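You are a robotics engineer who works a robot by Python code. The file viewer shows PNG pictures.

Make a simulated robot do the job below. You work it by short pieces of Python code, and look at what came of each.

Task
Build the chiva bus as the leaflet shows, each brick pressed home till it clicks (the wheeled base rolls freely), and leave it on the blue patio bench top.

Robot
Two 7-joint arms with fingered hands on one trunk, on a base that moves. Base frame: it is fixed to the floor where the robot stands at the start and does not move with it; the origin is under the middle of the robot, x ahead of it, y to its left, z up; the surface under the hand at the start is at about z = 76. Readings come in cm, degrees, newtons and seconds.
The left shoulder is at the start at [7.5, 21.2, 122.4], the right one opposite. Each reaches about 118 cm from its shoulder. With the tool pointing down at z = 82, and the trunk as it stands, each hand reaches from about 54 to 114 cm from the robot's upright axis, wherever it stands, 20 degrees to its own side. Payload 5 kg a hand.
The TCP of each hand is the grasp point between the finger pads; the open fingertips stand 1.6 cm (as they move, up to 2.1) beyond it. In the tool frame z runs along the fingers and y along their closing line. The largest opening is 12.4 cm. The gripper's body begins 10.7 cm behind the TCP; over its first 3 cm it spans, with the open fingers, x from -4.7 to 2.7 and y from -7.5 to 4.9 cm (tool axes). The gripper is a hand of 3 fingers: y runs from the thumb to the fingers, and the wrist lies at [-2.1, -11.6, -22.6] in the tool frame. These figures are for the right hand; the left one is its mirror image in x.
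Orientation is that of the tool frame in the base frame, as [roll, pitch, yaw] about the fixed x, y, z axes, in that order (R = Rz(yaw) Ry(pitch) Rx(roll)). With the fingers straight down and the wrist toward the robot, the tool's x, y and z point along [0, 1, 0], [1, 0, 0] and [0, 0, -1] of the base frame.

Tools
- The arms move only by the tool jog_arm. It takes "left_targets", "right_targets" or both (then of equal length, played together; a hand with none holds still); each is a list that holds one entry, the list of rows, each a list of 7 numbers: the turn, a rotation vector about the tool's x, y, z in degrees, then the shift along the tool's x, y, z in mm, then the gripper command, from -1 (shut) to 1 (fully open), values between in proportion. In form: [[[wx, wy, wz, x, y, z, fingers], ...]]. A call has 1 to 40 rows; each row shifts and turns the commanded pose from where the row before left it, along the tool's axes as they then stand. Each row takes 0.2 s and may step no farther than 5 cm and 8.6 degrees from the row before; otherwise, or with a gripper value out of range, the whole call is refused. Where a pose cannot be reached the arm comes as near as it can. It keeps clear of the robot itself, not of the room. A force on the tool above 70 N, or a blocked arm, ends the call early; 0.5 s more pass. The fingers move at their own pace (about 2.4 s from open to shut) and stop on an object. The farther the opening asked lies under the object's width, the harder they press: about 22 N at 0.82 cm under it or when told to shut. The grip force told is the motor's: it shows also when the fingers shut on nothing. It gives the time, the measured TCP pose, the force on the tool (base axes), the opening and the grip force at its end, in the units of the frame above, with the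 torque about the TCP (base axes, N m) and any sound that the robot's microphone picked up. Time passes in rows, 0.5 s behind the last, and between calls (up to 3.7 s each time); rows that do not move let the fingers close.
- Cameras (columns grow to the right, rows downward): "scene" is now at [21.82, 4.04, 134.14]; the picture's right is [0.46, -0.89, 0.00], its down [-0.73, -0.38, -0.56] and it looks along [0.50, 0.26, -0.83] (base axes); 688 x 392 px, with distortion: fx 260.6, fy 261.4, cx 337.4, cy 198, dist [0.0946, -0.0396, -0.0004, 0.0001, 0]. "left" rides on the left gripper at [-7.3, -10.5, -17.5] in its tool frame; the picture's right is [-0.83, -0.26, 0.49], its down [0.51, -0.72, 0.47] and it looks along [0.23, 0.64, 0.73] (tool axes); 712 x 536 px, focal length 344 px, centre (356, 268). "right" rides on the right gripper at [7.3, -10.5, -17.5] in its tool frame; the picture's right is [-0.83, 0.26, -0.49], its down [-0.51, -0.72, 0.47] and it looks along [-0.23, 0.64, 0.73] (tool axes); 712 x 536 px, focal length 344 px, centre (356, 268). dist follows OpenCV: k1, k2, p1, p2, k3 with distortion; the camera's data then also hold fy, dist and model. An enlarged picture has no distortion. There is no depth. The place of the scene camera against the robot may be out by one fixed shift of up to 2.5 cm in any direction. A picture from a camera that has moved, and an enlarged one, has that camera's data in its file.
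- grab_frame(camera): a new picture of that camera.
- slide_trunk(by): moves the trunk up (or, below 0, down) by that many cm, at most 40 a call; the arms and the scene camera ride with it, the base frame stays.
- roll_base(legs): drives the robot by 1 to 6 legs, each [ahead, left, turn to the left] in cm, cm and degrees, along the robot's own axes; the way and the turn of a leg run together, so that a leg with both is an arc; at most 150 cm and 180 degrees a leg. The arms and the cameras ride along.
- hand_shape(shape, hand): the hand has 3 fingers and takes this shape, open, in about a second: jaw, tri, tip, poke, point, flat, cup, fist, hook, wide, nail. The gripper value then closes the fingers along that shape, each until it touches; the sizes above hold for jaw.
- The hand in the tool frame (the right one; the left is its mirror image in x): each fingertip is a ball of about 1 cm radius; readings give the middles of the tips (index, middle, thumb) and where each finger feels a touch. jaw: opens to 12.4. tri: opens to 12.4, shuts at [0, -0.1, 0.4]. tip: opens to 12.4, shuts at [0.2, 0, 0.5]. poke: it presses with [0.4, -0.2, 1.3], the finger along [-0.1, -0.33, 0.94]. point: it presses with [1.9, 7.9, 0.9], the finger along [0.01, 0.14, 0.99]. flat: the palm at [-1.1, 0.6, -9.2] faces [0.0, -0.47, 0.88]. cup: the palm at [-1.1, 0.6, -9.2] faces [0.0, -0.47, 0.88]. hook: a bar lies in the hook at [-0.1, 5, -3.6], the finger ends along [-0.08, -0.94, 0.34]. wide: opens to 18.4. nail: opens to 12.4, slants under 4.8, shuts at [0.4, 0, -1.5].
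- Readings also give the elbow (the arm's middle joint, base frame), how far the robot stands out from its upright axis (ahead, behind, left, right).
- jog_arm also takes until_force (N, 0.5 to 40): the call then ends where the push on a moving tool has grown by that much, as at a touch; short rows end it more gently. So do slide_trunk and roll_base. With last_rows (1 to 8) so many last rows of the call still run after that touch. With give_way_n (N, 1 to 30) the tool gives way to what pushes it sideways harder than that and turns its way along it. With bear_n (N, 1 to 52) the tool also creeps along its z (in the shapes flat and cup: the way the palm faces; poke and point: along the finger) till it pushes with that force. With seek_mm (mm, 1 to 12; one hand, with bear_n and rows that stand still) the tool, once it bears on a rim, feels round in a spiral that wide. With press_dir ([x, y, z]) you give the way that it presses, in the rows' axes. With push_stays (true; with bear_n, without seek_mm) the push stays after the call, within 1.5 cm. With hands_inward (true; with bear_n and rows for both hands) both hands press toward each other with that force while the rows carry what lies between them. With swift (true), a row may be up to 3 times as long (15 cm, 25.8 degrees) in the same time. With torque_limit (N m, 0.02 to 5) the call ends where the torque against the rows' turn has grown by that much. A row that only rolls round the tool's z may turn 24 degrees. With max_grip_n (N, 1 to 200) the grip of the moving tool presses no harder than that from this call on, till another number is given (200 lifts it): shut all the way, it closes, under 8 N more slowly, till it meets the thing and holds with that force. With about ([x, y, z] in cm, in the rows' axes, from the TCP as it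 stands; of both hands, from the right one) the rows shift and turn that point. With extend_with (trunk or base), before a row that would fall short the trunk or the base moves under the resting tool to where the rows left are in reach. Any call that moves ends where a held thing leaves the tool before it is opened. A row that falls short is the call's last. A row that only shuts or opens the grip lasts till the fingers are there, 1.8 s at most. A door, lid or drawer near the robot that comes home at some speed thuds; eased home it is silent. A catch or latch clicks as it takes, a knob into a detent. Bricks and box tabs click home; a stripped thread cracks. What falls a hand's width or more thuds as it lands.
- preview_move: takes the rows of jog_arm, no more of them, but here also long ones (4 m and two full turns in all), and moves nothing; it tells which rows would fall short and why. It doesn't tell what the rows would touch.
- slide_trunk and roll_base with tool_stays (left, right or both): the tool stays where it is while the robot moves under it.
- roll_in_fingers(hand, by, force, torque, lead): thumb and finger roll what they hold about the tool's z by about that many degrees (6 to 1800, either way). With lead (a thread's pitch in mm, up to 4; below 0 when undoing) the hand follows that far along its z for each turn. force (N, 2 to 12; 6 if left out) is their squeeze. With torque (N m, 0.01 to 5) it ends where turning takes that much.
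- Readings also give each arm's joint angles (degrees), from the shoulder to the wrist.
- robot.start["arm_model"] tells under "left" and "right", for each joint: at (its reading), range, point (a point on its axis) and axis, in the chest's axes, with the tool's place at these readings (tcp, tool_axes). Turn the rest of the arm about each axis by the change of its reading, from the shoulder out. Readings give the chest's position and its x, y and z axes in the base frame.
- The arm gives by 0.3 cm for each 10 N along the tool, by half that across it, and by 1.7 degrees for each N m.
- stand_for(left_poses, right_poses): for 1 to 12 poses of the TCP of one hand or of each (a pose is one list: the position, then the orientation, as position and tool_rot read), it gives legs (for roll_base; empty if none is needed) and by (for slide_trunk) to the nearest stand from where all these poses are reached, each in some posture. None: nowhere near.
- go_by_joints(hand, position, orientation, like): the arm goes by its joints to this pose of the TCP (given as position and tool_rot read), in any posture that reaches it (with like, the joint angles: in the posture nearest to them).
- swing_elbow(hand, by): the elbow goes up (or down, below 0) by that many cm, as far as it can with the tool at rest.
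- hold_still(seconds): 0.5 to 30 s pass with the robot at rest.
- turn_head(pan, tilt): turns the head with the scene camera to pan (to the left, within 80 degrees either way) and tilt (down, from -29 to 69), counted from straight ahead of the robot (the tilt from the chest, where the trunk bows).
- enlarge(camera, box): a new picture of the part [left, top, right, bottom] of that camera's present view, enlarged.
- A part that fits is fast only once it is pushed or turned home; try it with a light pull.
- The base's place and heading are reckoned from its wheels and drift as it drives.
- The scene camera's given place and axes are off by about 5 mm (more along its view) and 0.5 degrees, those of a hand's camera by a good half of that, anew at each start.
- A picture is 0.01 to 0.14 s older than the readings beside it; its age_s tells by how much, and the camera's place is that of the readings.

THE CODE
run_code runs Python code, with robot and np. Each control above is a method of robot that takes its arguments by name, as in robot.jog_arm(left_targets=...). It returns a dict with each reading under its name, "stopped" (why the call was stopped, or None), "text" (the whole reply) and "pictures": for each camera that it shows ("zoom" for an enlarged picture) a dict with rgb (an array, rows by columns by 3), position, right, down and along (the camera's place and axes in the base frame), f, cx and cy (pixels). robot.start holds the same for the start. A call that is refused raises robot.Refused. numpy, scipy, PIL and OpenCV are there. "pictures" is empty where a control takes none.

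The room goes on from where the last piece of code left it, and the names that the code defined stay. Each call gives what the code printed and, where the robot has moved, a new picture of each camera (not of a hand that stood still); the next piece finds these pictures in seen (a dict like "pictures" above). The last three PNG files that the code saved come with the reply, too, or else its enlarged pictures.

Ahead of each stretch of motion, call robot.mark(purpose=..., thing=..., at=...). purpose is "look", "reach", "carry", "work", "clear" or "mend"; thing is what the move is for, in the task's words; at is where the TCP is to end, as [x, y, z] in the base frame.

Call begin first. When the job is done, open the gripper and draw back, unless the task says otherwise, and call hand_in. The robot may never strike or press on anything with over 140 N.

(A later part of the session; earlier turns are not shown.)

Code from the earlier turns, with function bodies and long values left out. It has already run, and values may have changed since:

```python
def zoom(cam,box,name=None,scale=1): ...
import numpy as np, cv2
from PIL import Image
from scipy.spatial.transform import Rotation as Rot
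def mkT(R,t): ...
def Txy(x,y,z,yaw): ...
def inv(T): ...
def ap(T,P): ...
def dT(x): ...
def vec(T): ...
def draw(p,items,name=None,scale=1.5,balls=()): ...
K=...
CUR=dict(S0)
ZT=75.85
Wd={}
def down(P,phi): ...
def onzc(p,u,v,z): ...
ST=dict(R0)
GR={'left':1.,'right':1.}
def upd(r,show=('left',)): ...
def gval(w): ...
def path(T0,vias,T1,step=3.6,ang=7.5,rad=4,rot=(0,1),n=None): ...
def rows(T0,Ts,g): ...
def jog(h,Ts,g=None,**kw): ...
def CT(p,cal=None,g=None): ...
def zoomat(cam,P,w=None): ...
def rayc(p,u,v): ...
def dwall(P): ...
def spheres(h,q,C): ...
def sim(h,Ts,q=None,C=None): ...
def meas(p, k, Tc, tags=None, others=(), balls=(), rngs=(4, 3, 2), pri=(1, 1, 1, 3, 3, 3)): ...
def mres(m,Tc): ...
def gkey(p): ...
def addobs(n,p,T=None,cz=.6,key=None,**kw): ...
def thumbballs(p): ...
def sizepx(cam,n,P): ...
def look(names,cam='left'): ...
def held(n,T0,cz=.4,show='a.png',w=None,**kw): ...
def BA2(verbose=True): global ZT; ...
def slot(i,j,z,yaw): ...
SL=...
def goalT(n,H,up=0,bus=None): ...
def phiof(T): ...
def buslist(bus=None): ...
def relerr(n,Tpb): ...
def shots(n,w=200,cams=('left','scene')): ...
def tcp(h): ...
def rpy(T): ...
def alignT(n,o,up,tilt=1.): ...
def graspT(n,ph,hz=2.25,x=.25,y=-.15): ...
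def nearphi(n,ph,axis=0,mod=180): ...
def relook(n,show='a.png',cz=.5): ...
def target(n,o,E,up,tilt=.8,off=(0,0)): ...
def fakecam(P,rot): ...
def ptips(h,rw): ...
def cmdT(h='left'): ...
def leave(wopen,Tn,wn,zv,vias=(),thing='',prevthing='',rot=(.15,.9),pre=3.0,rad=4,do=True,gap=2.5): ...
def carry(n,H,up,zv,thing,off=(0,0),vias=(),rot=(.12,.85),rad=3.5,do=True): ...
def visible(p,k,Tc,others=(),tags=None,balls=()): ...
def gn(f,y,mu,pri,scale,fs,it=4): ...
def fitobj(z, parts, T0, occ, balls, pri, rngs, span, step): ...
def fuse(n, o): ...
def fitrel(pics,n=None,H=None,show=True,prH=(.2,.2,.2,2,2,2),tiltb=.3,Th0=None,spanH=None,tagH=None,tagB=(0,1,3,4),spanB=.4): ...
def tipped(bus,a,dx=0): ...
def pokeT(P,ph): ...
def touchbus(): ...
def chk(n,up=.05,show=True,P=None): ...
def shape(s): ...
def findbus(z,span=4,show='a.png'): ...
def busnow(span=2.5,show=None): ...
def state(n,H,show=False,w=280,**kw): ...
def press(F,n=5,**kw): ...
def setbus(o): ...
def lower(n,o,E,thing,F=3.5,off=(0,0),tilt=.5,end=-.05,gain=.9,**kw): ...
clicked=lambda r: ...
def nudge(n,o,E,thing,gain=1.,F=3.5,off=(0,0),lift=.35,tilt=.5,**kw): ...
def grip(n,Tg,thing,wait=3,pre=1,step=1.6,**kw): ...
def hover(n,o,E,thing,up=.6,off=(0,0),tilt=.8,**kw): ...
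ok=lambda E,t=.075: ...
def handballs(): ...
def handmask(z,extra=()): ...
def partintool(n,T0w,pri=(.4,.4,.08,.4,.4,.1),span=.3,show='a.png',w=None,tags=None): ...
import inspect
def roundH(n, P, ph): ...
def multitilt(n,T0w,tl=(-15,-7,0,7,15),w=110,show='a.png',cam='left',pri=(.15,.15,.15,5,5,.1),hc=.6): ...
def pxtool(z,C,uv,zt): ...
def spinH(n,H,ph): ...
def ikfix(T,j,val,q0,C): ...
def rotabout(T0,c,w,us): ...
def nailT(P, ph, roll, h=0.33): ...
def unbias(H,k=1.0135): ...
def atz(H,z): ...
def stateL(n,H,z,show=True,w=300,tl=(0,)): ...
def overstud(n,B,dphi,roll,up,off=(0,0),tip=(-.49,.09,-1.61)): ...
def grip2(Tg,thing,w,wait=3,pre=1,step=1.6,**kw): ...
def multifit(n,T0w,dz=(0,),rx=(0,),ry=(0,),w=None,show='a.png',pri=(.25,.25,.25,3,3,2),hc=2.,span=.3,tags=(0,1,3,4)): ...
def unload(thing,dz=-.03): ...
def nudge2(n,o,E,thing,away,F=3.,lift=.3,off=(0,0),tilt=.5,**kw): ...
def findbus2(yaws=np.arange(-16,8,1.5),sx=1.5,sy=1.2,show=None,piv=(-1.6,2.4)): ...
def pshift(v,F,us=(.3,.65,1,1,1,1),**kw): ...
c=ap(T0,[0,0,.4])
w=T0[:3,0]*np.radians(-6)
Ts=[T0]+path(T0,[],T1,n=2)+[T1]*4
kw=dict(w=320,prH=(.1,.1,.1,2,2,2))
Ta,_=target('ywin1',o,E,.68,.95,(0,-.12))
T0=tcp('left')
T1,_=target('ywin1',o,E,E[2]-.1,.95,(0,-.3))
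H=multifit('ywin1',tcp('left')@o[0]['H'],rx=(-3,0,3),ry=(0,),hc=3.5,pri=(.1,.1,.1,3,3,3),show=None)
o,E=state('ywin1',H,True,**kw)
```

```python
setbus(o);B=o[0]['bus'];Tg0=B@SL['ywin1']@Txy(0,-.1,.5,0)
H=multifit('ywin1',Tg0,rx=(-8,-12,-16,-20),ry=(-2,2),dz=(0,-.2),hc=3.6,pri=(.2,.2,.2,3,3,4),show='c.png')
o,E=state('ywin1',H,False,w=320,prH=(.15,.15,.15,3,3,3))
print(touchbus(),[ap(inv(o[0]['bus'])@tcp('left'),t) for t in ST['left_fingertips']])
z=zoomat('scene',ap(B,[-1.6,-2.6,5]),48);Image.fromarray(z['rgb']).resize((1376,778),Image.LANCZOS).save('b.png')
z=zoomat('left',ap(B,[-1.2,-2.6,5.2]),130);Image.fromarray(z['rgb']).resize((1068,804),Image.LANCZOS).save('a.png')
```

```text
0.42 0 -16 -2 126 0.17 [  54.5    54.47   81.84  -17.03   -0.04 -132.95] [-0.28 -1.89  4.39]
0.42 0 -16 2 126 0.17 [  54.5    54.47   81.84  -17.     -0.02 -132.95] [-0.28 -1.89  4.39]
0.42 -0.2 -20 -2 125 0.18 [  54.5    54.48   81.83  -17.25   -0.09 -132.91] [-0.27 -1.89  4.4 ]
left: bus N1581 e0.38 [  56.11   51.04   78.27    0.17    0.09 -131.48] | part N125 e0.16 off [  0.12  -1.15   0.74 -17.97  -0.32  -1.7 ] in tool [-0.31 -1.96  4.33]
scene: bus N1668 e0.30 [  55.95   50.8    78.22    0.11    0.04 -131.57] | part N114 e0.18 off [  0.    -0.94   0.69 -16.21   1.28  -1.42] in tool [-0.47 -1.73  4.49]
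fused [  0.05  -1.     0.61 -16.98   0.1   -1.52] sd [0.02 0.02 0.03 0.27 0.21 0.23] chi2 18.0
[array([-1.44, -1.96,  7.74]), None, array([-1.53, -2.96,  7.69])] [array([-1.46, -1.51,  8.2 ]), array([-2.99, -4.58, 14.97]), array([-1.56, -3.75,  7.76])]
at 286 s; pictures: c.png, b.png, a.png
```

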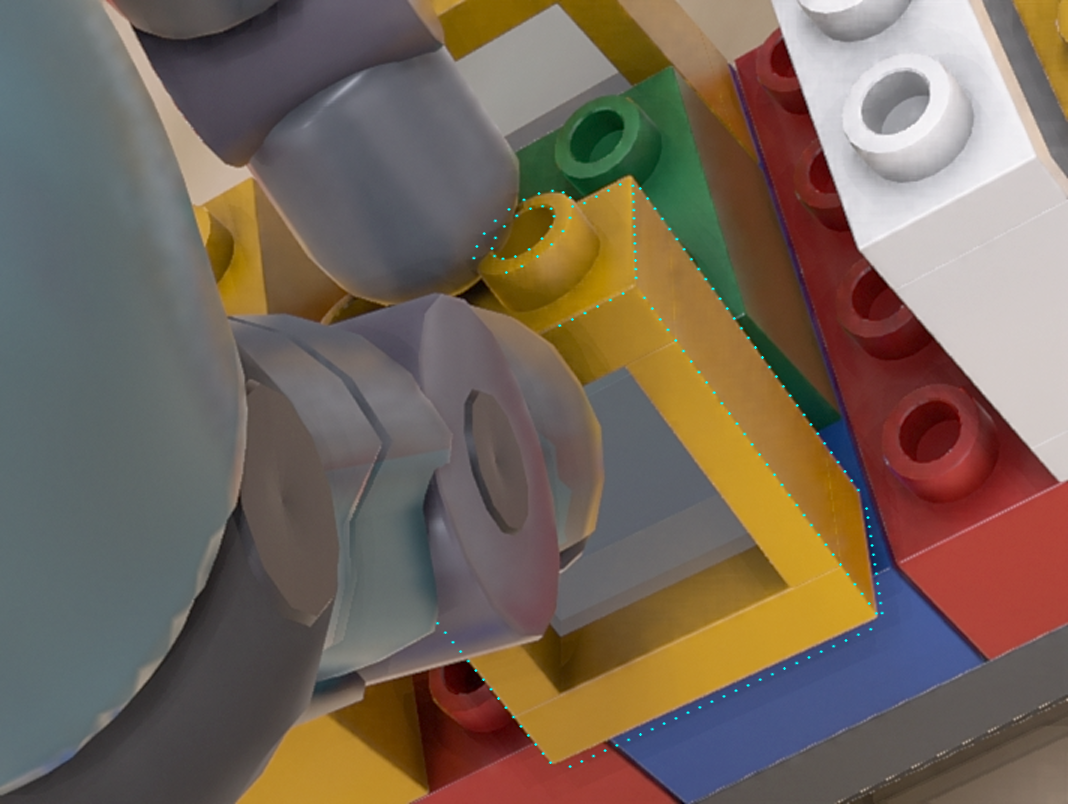

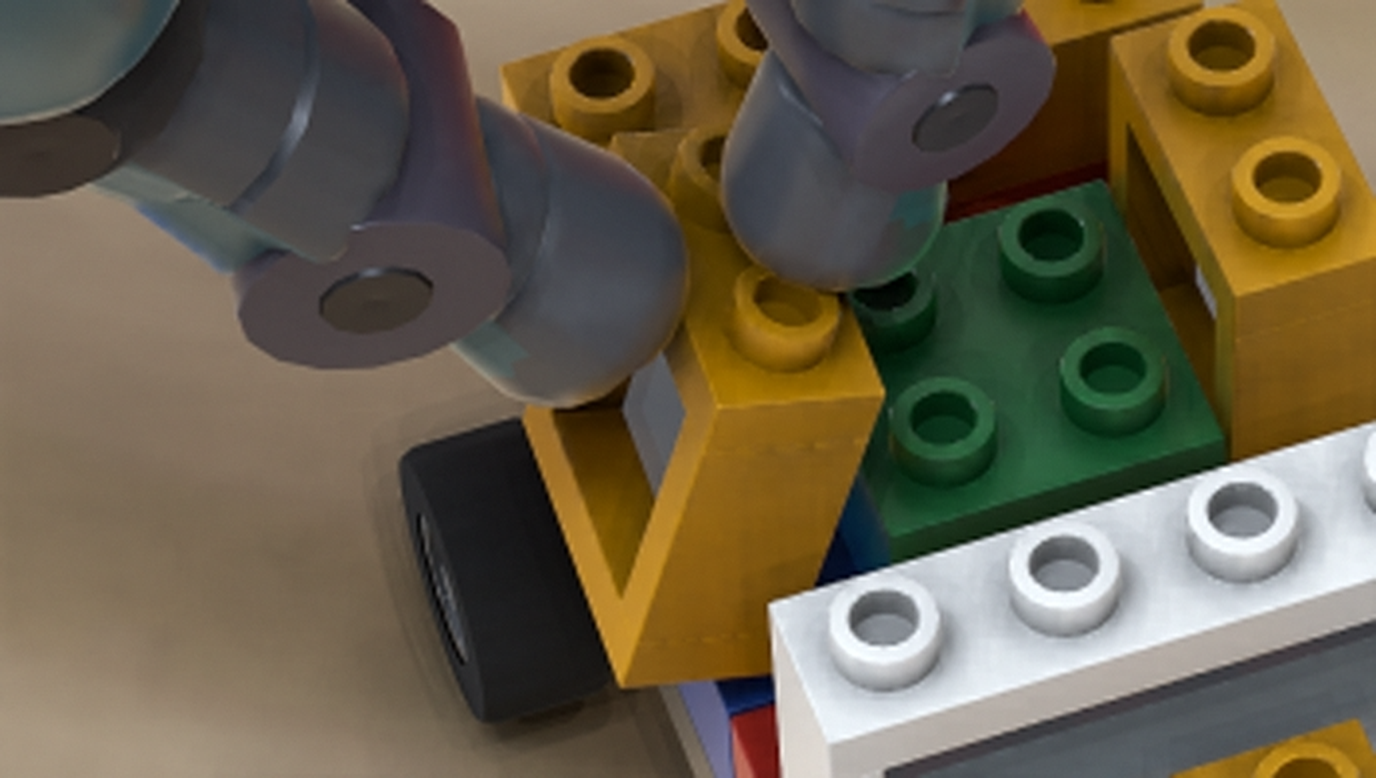

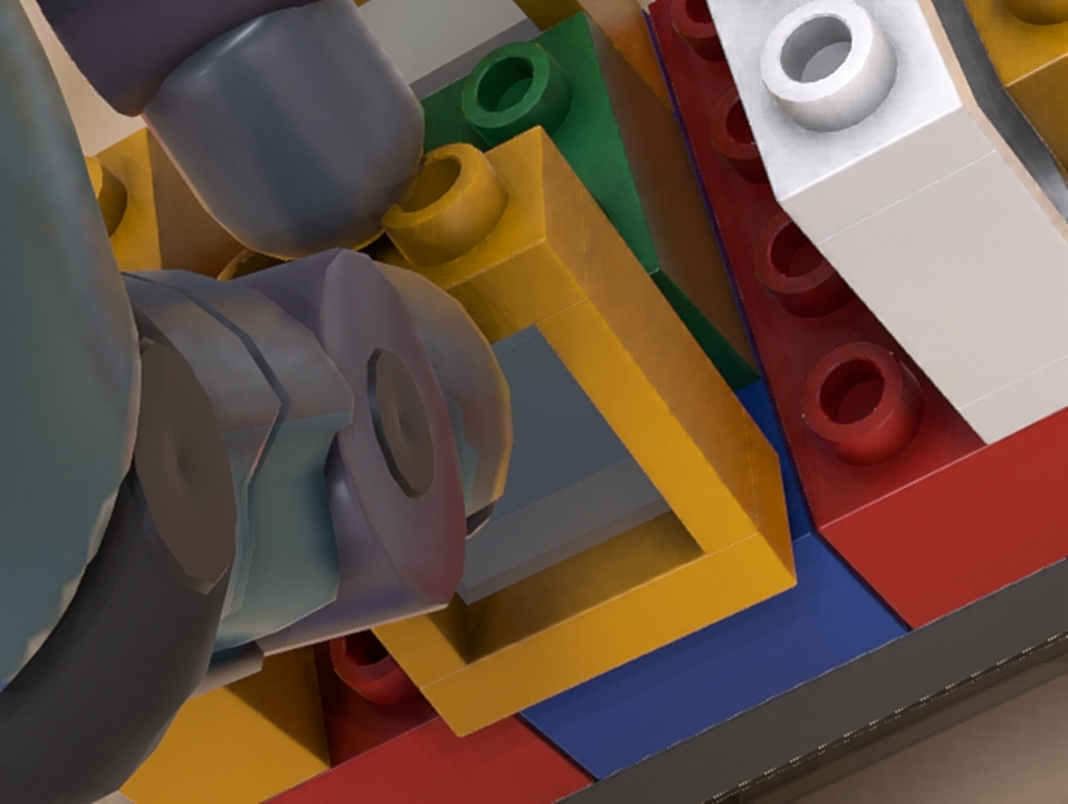

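```python
setbus(o);B=o[0]['bus'];Tm=tcp('left');Tc=cmdT();T1=Tc.copy();T1[:3,3]=Tm[:3,3]+B[:3,:3]@[0,.2,.03]
robot.mark(purpose='mend',thing='yellow side window',at=[float(a) for a in T1[:3,3]-[0,0,1]])
r=upd(robot.jog_arm(left_targets=[rows(Tc,[T1,T1],gval(2.05))]));GR['left']=gval(2.05)
def wfit(rx,show='c.png'):
    # window pivoting on its inner bottom edge
    res=None;B=Wd['bus'];T0=B@SL['ywin1']@Txy(0,-.25,.39,0)@dT(np.array([0,0,0,rx,0,0.]))@Txy(0,-.78,0,0)
    H=multifit('ywin1',T0,rx=(-9,-6,-3,0,3,6,9),hc=0,pri=(.2,.2,.15,3,3,4),show=show)
    o,E=state('ywin1',H,False,w=320,prH=(.15,.15,.15,3,3,3));print([ap(inv(o[0]['bus'])@tcp('left'),t) for t in ST['left_fingertips']])
    z=zoomat('scene',ap(B,[-1.6,-2.6,5]),48);Image.fromarray(z['rgb']).resize((1376,778),Image.LANCZOS).save('b.png');return o,E
o,E=wfit(-9)
```

```text
cmd-meas [-0.06  0.02 -0.49] [0.17 0.04 0.04] 5
t 287.1 stopped None ["left joints allow a turn about the tool's z of: [0.0, -130.0]", 'stops so far: 1']
   left [55.39, 53.94, 86.74] [166.6, -0.2, 48.9] F [-0.5, 0.0, 0.4] M [0.01, -0.02, -0.01] w 1.62 g 0.0 [[-0.19, 1.61, 0.52], [1.27, -0.34, -6.39], [-0.05, -1.78, 0.32]] [118.5, 83.5, -116.0, 133.5, 48.6, -23.4, 28.7] []
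0.24 0 -3 0 76 0.51 [  54.53   54.26   81.38   -9.74   -0.05 -131.74] [-0.32 -2.05  5.14]
0.23 0 0 0 86 0.51 [  54.46   54.25   81.72   -6.95    0.34 -133.18] [-0.37 -2.02  4.8 ]
0.23 0 9 0 70 0.51 [  54.21   54.22   81.56   -4.41   -2.74 -133.52] [-0.56 -2.22  4.91]
left: bus N1567 e0.36 [  56.09   51.06   78.32    0.2     0.1  -131.48] | part N104 e0.42 off [ 0.28 -0.81  0.08 -9.62 -1.13  1.31] in tool [-0.37 -2.02  5.27]
scene: bus N1687 e0.29 [  56.07   50.95   78.22    0.09    0.01 -131.56] | part N135 e0.50 off [ 0.13 -0.76  0.24 -8.53 -2.59  2.17] in tool [-0.32 -1.88  5.22]
fused [ 0.3  -0.84  0.35 -8.35 -1.5   1.39] sd [0.02 0.02 0.03 0.28 0.22 0.28] chi2 356.1
[array([-1.57, -0.8 ,  8.49]), array([-3.01, -4.31, 14.75]), array([-1.68, -4.14,  7.9 ])]
at 288 s; pictures: scene, left, c.png, b.png
```

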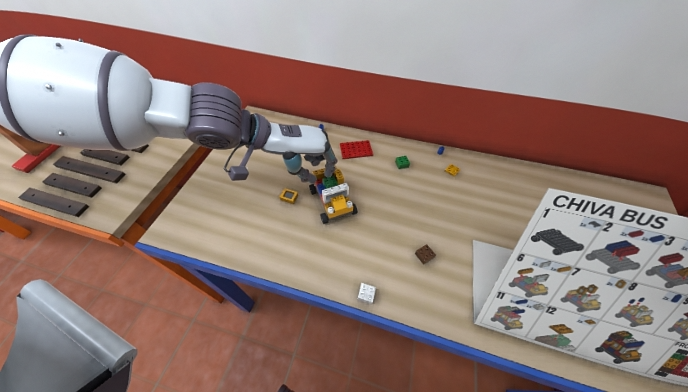

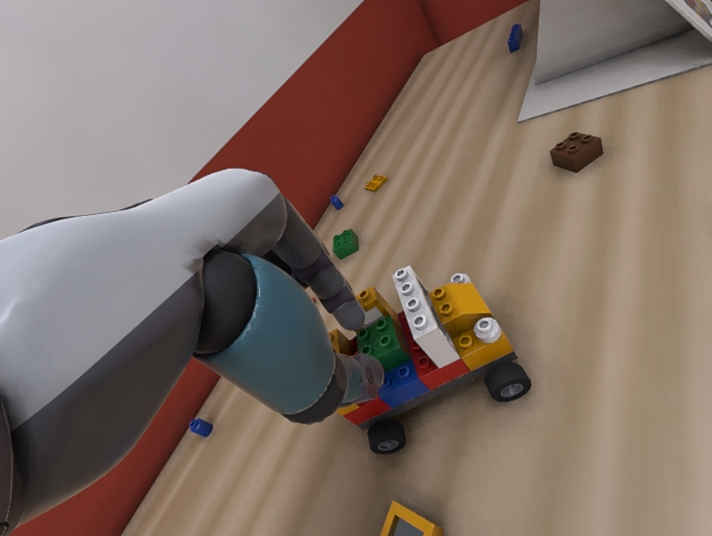

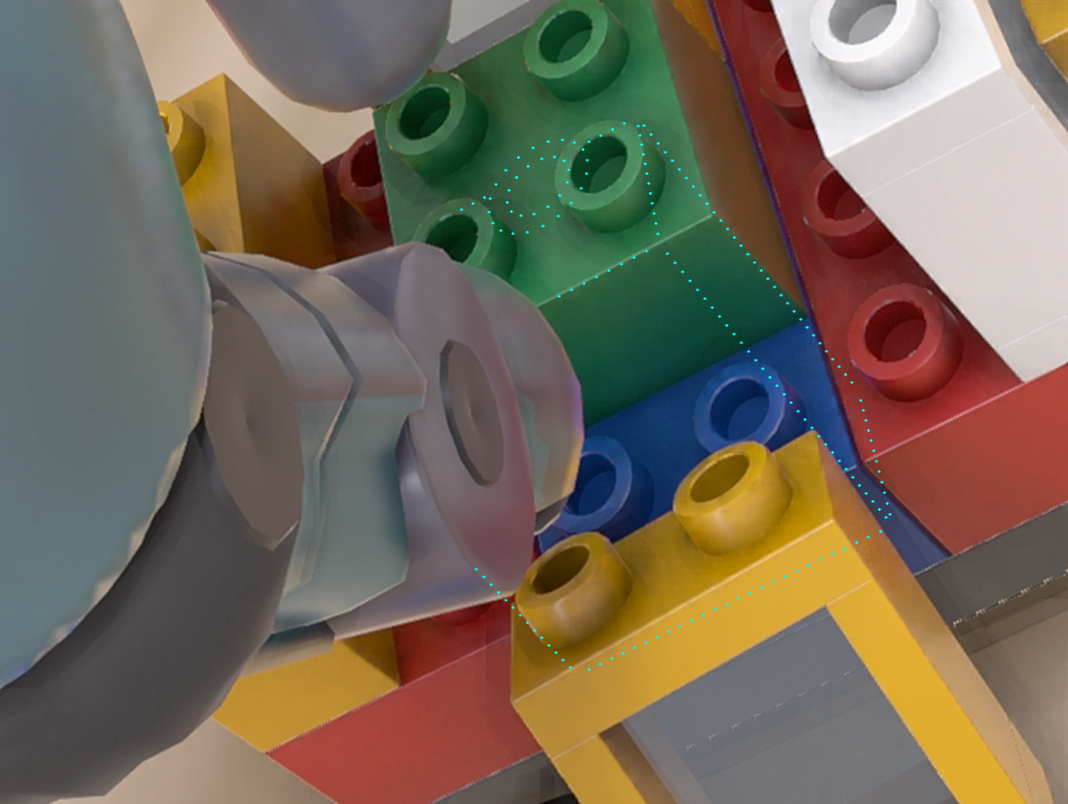

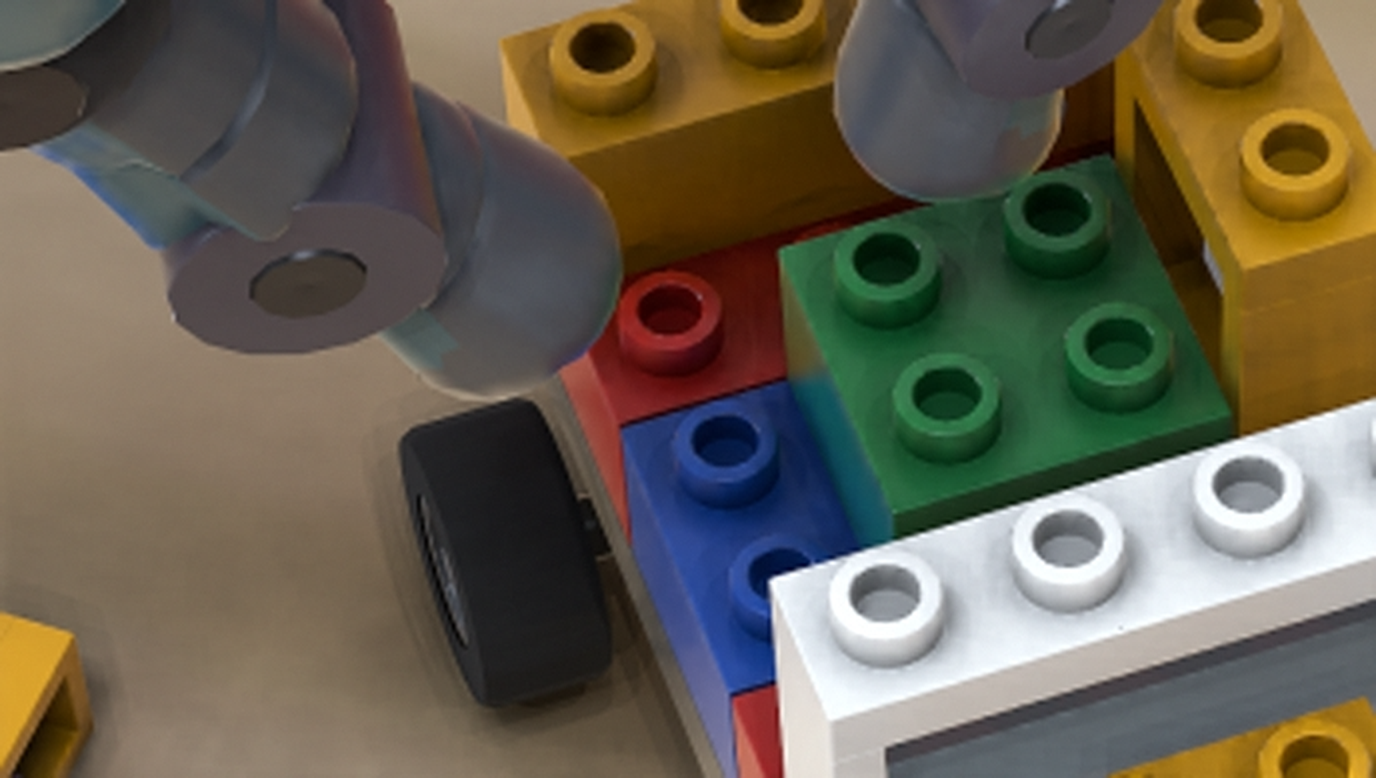

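```python
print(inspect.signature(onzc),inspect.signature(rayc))
ps=robot.grab_frame(camera='scene')['pictures']['scene'];ps['cam']='scene';CUR['scene']=ps
z=zoom('scene',[258,178,322,214]);z['cam']='scene';z['tool']=None;Image.fromarray(z['rgb']).resize((1376,778),Image.LANCZOS).save('a.png');ZW=z;print(z['rgb'].shape)
busnow(1.5,None)
```

```text
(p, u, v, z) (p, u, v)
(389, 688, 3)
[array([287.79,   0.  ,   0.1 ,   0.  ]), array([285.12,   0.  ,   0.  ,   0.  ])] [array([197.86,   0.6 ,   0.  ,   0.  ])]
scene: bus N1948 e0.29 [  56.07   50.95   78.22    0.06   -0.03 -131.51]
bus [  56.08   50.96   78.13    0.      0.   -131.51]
at 288 s; pictures: a.png
```

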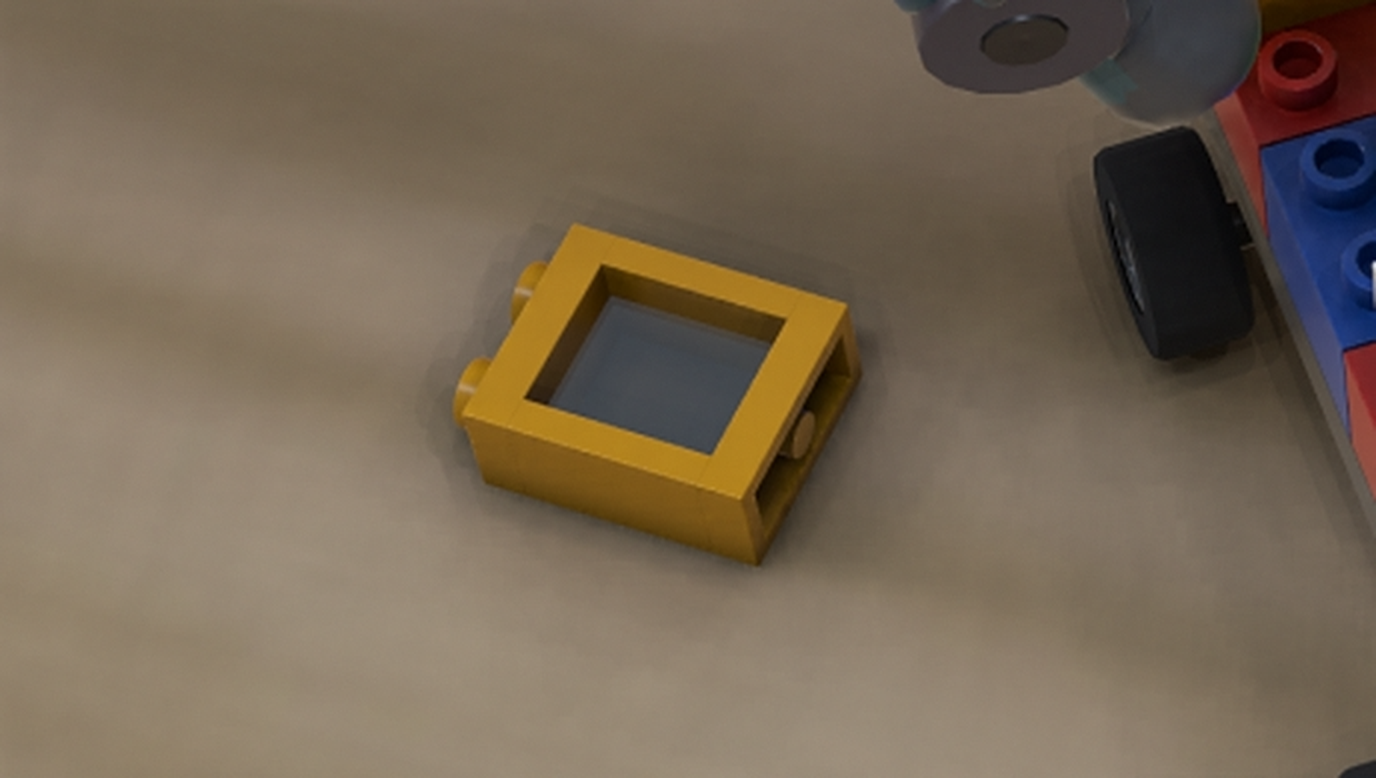

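```python
Cw=CT(ZW);c4=np.array([pxtool(ZW,Cw,u,ZT+1.57) for u in((575,225),(463,415),(847,303),(742,497))]);print(c4)
s=(c4[0]+c4[1]-c4[2]-c4[3])/2;print(np.linalg.norm(s));s/=np.linalg.norm(s);a=np.cross(s,[0,0,1.])
Tl=mkT(np.c_[a,np.cross(s,a),s],(c4[2]+c4[3])/2-[0,0,.785])
m=fitobj(ZW,[(K['ywin1'],np.eye(4),(0,1,3,4))],inv(Cw)@Tl,[],[],(.3,.03,.3,.3,3,.3),(5,3,2),.15,.05);Tl=Cw@m['Tc'];print(m['N'],m['e'],Tl);draw(ZW,[(K['ywin1'],m['Tc'])],'a.png')
az=np.degrees(np.arctan2(Tl[1,2],Tl[0,2]));print('stud azimuth',az)
def sideT(Tl,ph,lean,u=2.5,h=1.25):
    P=ap(Tl,[0,0,u]);P[2]=ZT+h;R=down([0,0,0],ph)[:3,:3]@Rot.from_rotvec(np.radians([0,lean,0])).as_matrix();return mkT(R,P-R@np.array([-.08,-.05,.4]))
for ph,lean in((az-90,-55),(az-90,-45),(az-270,55),(az-270,45)):
    Tg=sideT(Tl,ph,lean);Tp=Tg.copy();Tp[2,3]+=3;print(ph,lean,-Tg[:3,2])
    q=sim('left',path(tcp('left'),[np.r_[tcp('left')[:2,3],89.5]],Tp)+[Tg])
    c=ap(Tg,[-.08,-.05,.4]);Ts=rotabout(Tg,c,np.cross(Tl[:3,2],[0,0,1])*np.pi/2,np.linspace(0,1,10));Ts=[mkT(T[:3,:3],T[:3,3]+[0,0,1.5]) for T in Ts];sim('left',Ts,q=q)
```

```text
[[52.94 64.11 77.46]
 [49.84 63.67 77.46]
 [53.54 60.39 77.46]
 [50.45 59.92 77.46]]
3.7815699716150664
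149 0.09296334877563953 [[ 0.99  0.01 -0.15 51.99]
 [ 0.15 -0.    0.99 60.15]
 [ 0.01 -1.   -0.01 76.68]
 [ 0.    0.    0.    1.  ]]
stud azimuth 98.34697289394128
8.346972893941285 -55 [-0.12  0.81  0.57]
left leaf (37.0, 'hand', 0) wall (21.8, 'hand', 12) err 22.46 q [ 150.  104. -146.  121.  163.   -7.  -44.] elbow [  1.6   97.13 115.09]
left leaf (29.4, 'cam', 9) wall (21.4, 'hand', 0) err 26.4 q [  28.   37.  -23.  136.  163.  106. -158.] elbow [11.06 77.53 83.19]
8.346972893941285 -45 [-0.1   0.7   0.71]
left leaf (37.0, 'hand', 0) wall (23.5, 'hand', 11) err 10.73 q [ 140.   94. -146.  123.  -11.   -3.  134.] elbow [  7.37  98.02 119.1 ]
left leaf (27.6, 'cam', 9) wall (28.1, 'hand', 0) err 1.04 q [ 100.   55. -111.  133.   18. -114.   76.] elbow [ 36.12  87.55 111.74]
-171.65302710605872 55 [-0.12  0.81  0.57]
left leaf (37.0, 'hand', 0) wall (14.4, 'fore', 19) err 2.23 q [  46.   62.  -32.   94.  123. -100. -171.] elbow [ 18.2   91.71 100.74]
left leaf (29.9, 'fore', 9) wall (14.4, 'fore', 0) err 0.22 q [ 101.   48.  -99.  103.   97. -114.  -99.] elbow [ 40.93  83.28 111.37]
-171.65302710605872 45 [-0.1   0.7   0.71]
left leaf (37.0, 'hand', 0) wall (14.6, 'fore', 19) err 0.75 q [  80.   71.  -76.   97.  129.  -87. -171.] elbow [ 22.93  94.45 111.58]
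left leaf (28.0, 'fore', 9) wall (14.6, 'fore', 0) err 0.08 q [ 106.   42. -110.  100.  100. -114.  -94.] elbow [ 44.51  80.01 113.49]
at 288 s; pictures: a.png
```

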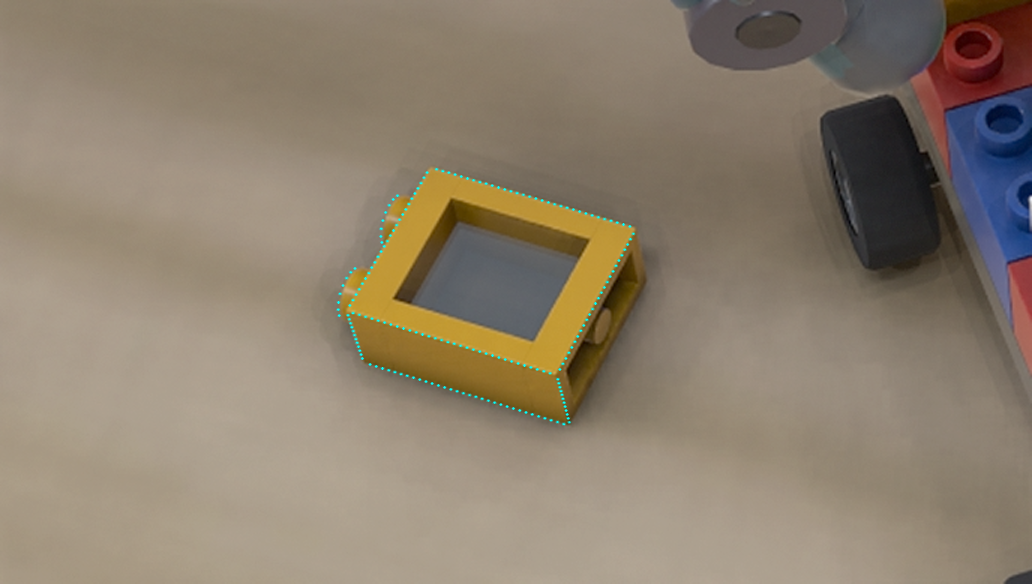

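```python
def thin(Ts,k):return Ts[k-1::k]+([Ts[-1]] if len(Ts)%k else [])
def upT(Tl,Tg,P,ph,dz=0):
    Hh=inv(Tg)@Tl;Tw=Txy(P[0],P[1],ZT+dz,0);d=(ph-np.degrees(np.arctan2(*(Tw@inv(Hh))[1::-1,1])));return Txy(P[0],P[1],ZT+dz,d)@inv(Hh)
Tc=tcp('left')
for lean in(-25,-35,-45):
    Tg=sideT(Tl,az-90,lean);Tp=Tg.copy();Tp[2,3]+=3;A=path(Tc,[np.r_[Tc[:2,3],89.5]],Tp)+[Tg];print('lean',lean);q=sim('left',A)
    print(robot.preview_move(left_targets=[rows(Tc,thin(A,2),0)])['text'][:300])
    for ph in(8,-30,-90,-131):
        Td=upT(Tl,Tg,(47,63),ph);Bp=path(Tg,[Tg[:3,3]+[0,0,6],Td[:3,3]+[0,0,5]],Td,rot=(.15,.85));print('  ',ph,len(Bp),end=' ');sim('left',Bp,q=q)
        print('     ',robot.preview_move(left_targets=[rows(Tc,thin(A,2)+thin(Bp,2),0)])['text'].split('\n')[0][:250])
```

```text
lean -25
left leaf (36.9, 'hand', 0) wall (27.6, 'hand', 0) err 0.0 q [  95.   90. -107.  130.   19.  -27.   97.] elbow [ 10.65  98.02 120.18]
every row is in reach
left fingertips at the last pose, as now bent (base frame): [[53.8, 62.8, 77.0], [50.8, 66.5, 82.0], [49.7, 62.5, 77.1]]
   8 20 left leaf (22.7, 'fore', 19) wall (22.0, 'elbow', 16) err 5.38 q [ 122.   25. -146.  130.   46. -114.  105.] elbow [ 52.42  68.37 122.12]
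      every row is in reach
   -30 21 left leaf (38.1, 'palm', 17) wall (28.7, 'hand', 0) err 6.62 q [ 66.  66. -99. 141. -36. -99.  35.] elbow [ 21.23  92.61 104.42]
      left hand would fall short: row 11, 12, 13, 14, 15, 16, 17 (row 11: joint 4 at its end (1 is at the shoulder); short by 0.7 cm and 6.0 degrees; another posture of the arm reaches the last pose; with extend_with the robot looks for a place from which 
   -90 26 left leaf (45.7, 'hand', 11) wall (28.7, 'hand', 0) err 0.0 q [  69.   94. -100.  131. -102.  -27.   80.] elbow [  7.32  98.14 122.14]
      every row is in reach
   -131 31 left leaf (47.1, 'hand', 10) wall (28.7, 'hand', 0) err 1.83 q [ -27.  119.  -13.  113. -145.  -56.  116.] elbow [ 28.71  92.3  132.43]
      every row is in reach
lean -35
left leaf (37.0, 'hand', 0) wall (27.6, 'hand', 0) err 0.0 q [  98.   91. -113.  126.    9.  -14.  111.] elbow [  9.66  98.07 120.37]
every row is in reach
left fingertips at the last pose, as now bent (base frame): [[53.8, 62.8, 77.0], [50.7, 67.3, 81.3], [49.7, 62.5, 77.0]]
   8 20 left leaf (26.8, 'cam', 15) wall (23.9, 'elbow', 18) err 5.49 q [ 122.   33. -146.  134.   38. -114.  103.] elbow [ 49.07  75.02 122.39]
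      left hand would fall short: row 12 (row 12: joint 4 at its end (1 is at the shoulder); short by 0.9 cm and 7.0 degrees; another posture of the arm reaches the last pose; with extend_with the robot looks for a place from which the rows are in reach)
   -30 21 left leaf (39.4, 'palm', 20) wall (28.7, 'hand', 0) err 7.17 q [ 70.  71. -98. 143. -26. -91.  41.] elbow [ 20.18  94.21 107.85]
      left hand would fall short: row 12, 13, 14, 15, 16, 17 (row 12: joint 4 at its end (1 is at the shoulder); short by 1.3 cm and 12.0 degrees; another posture of the arm reaches the last pose; with extend_with the robot looks for a place from which the
   -90 26 left leaf (46.2, 'hand', 13) wall (28.7, 'hand', 0) err 0.01 q [  89.   97. -114.  133. -100.  -13.   87.] elbow [  5.15  98.06 122.34]
      every row is in reach
   -131 31 left leaf (47.8, 'hand', 12) wall (28.7, 'hand', 0) err 1.39 q [  99.   92. -112.  116.  -24.   46.   -3.] elbow [  9.21  98.09 120.61]
      every row is in reach
lean -45
left leaf (37.0, 'hand', 0) wall (23.5, 'hand', 11) err 10.73 q [ 140.   94. -146.  123.  -11.   -3.  134.] elbow [  7.37  98.02 119.1 ]
every row is in reach
left fingertips at the last pose, as now bent (base frame): [[53.8, 62.8, 77.0], [50.6, 67.9, 80.4], [49.7, 62.5, 77.0]]
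   8 20 left leaf (28.2, 'cam', 16) wall (25.9, 'hand', 0) err 5.43 q [ 101.   55. -117.  138.   17. -114.   81.] elbow [ 36.07  87.65 111.95]
      left hand would fall short: row 12, 13, 14 (row 12: joint 4 at its end (1 is at the shoulder); short by 0.8 cm and 7.0 degrees; another posture of the arm reaches the last pose; with extend_with the robot looks for a place from which the rows are in 
   -30 21 left leaf (41.4, 'palm', 20) wall (25.9, 'hand', 0) err 6.73 q [ 66.  76. -88. 143. -16. -81.  43.] elbow [ 17.16  95.71 110.46]
      left hand would fall short: row 12, 13, 14, 15, 16, 17 (row 12: joint 4 at its end (1 is at the shoulder); short by 0.4 cm and 3.0 degrees; the last pose is in reach with the trunk moved by 5.0 cm; with extend_with the robot looks for a place from wh
   -90 26 left leaf (46.5, 'hand', 16) wall (25.9, 'hand', 0) err 5.53 q [  94.   97. -112.  134.  -65.    1.   62.] elbow [  4.94  98.04 122.38]
      every row is in reach
   -131 31 left leaf (48.3, 'hand', 13) wall (25.9, 'hand', 0) err 5.7 q [  93.   91. -101.  117.  -37.   46.   17.] elbow [ 10.03  98.07 120.68]
      every row is in reach
at 288 s; pictures: scene
```

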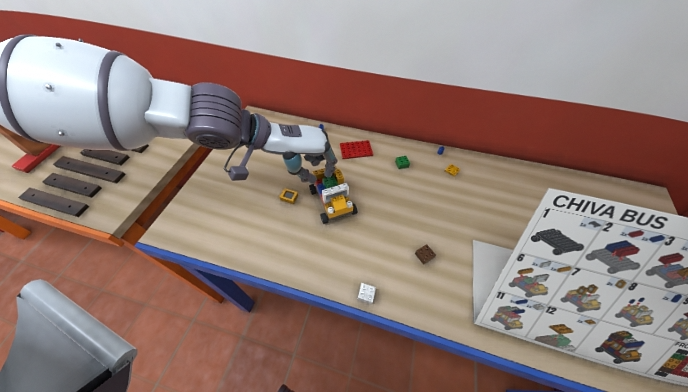

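```python
Tg=sideT(Tl,az-90,-35);Tp=Tg.copy();Tp[2,3]+=2.2;Tc=cmdT()
A=path(Tc,[np.r_[Tc[:2,3],89.3],np.r_[Tp[:2,3]+[0,0],85.5]],Tp,rad=3,rot=(.12,.85))+[Tp]
robot.mark(purpose='mend',thing='yellow side window',at=[float(a) for a in Tg[:3,3]])
g=np.where(np.arange(len(A))>2,gval(4.7),GR['left']);GR['left']=gval(4.7)
r=upd(robot.jog_arm(left_targets=[rows(Tc,A,g)]));print(r['left_elbow'],tcp('left')[:3,3]-Tp[:3,3])
def lyingfit(T0,pri,show='a.png',w=150):
    zz=zoomat('left',ap(T0,[0,0,2]),w);handmask(zz);Ci=inv(CT(zz));Tt=Ci@tcp('left');Bf,Bt=handballs();bl=[(ap(Tt,c),r) for c,r in Bt+Bf[:6]]
    m=fitobj(zz,[(K['ywin1'],np.eye(4),(0,1,3,4))],Ci@T0,[],bl,pri,(8,5,3,2),.5,.05);print(m['N'],round(m['e'],2),(CT(zz)@m['Tc'])[:3,3]-T0[:3,3],vec(inv(T0)@CT(zz)@m['Tc'])[3:],(inv(Tt)@m['Tc'])[:3,3])
    draw(zz,[(K['ywin1'],m['Tc'])],show,balls=bl);return CT(zz)@m['Tc']
Tl2=lyingfit(Tl,(.4,.08,.4,.4,2,.4))
```

```text
cmd-meas [ 0.12  0.03 -0.35] [ 0.09 -0.01  0.09] 5
t 290.8 stopped None ["left joints allow a turn about the tool's z of: [360.0, -150.0]", 'stops so far: 1']
   left [51.58, 62.89, 79.81] [-179.8, 34.8, 98.3] F [-0.5, 0.3, 0.3] M [0.02, 0.01, 0.01] w 4.53 g 0.1 [[0.04, 3.32, 0.46], [1.38, -0.41, -5.63], [0.02, -3.41, 0.38]] [118.9, 93.7, -129.1, 128.1, 26.7, -15.4, 93.4] []
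[7.78, 98.04, 120.17] [-0.05  0.04  0.21]
61 0.14 [-0.11 -0.    0.08] [-0.88  0.42  0.35] [-0.57 -0.11  4.14]
at 291 s; pictures: scene, left, a.png
```

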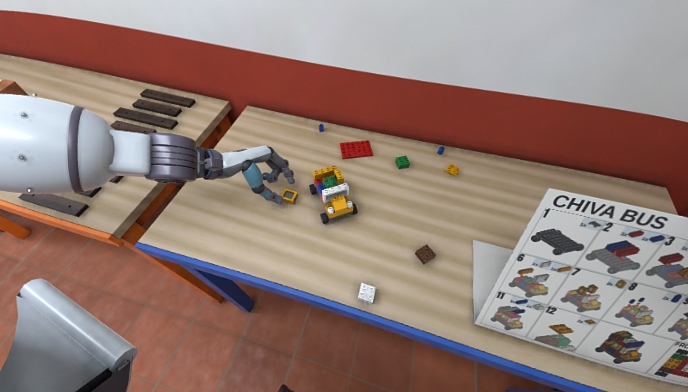

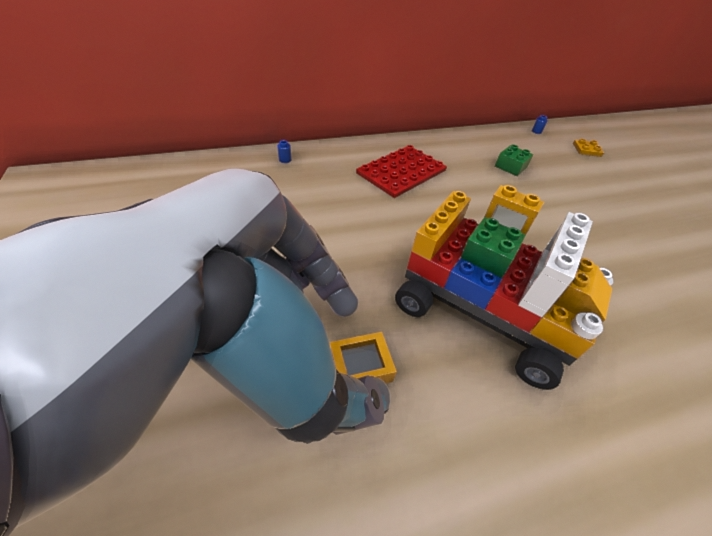

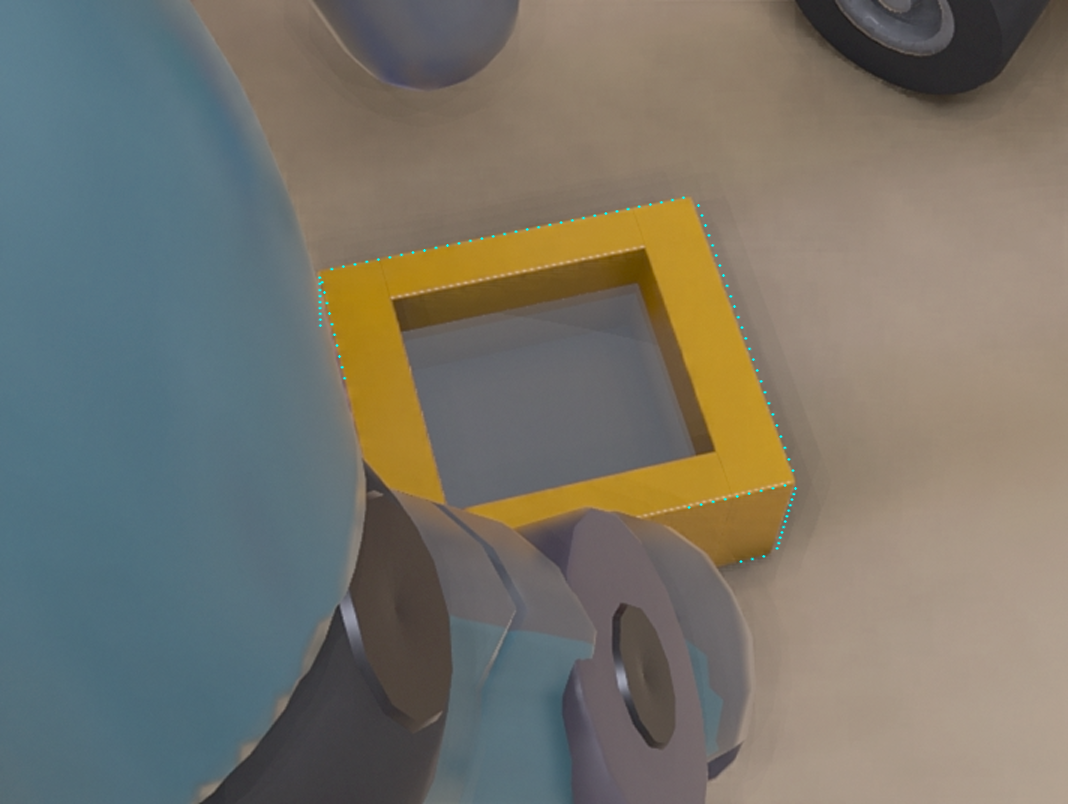

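```python
Tl[:2,3]=Tl2[:2,3];Tg=sideT(Tl,az-90,-35,u=2.3,h=1.15);T0=tcp('left');T1=Tg.copy();T1[2,3]+=.8
r=jog('left',path(T0,[],T1,n=3)+path(T1,[],Tg,n=4),until_force=2.0)
print([ap(tcp('left'),t)[2]-ZT for t in ST['left_fingertips']])
r=upd(robot.jog_arm(left_targets=[[[0,0,0,0,0,0,-1]]*3],max_grip_n=12));GR['left']=-1.
Tl2=lyingfit(Tl,(.3,.08,.3,2,3,2));print([ap(inv(Tl2)@tcp('left'),t) for t in ST['left_fingertips']])
z=zoomat('scene',ap(Tl,[0,0,2]),50);Image.fromarray(z['rgb']).resize((1376,778),Image.LANCZOS).save('b.png')
```

```text
t 292.8 stopped stopped in row 7 (left hand): the force on the tool changed by as much as was asked; the commanded pose now lies on the row's line, as far along as the tool got ["left joints allow a turn about the tool's z of: [10.0, -150.0]", 'stops so far: 1', "stopped in row 7 (left hand): the force on the tool changed by as much as was asked; the commanded pose now lies on the row's line, as far along as the tool got"]
   left [51.53, 62.52, 77.65] [180.0, 35.2, 98.2] F [-0.9, 1.5, 4.0] M [0.01, 0.14, -0.05] w 4.56 g 0.0 [[0.04, 3.32, 0.46], [1.38, -0.41, -5.63], [-0.1, -3.48, 0.41]] [120.0, 91.3, -133.6, 126.3, 12.4, -13.8, 107.5] [('left_touch', [None, None, [0.72, -3.72, 1.53]])]
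[np.float64(1.4932908501787239), np.float64(5.699442505281624), np.float64(1.6223349849137918)]
t 294.9 stopped None ["left joints allow a turn about the tool's z of: [10.0, -150.0]", 'stops so far: 1']
   left [51.62, 62.65, 77.69] [180.0, 35.3, 98.2] F [1.0, -0.1, 1.1] M [0.01, 0.03, 0.0] w 2.63 g 5.4 [[-0.18, 2.18, 0.47], [1.31, -0.4, -6.78], [-0.03, -2.54, 0.41]] [120.0, 91.4, -133.5, 126.3, 12.3, -13.7, 107.5] [('left_touch', [[-0.19, 1.52, 0.52], None, [0.14, -1.81, 0.65]])]
53 0.09 [-0.13 -0.07  0.11] [0.2  1.09 0.19] [-1.6  -0.27  2.28]
[array([ 2.41, -0.65,  2.25]), array([-0.25, -5.73,  7.59]), array([-2.31, -0.63,  2.32])]
at 295 s; pictures: scene, left, a.png, b.png
```

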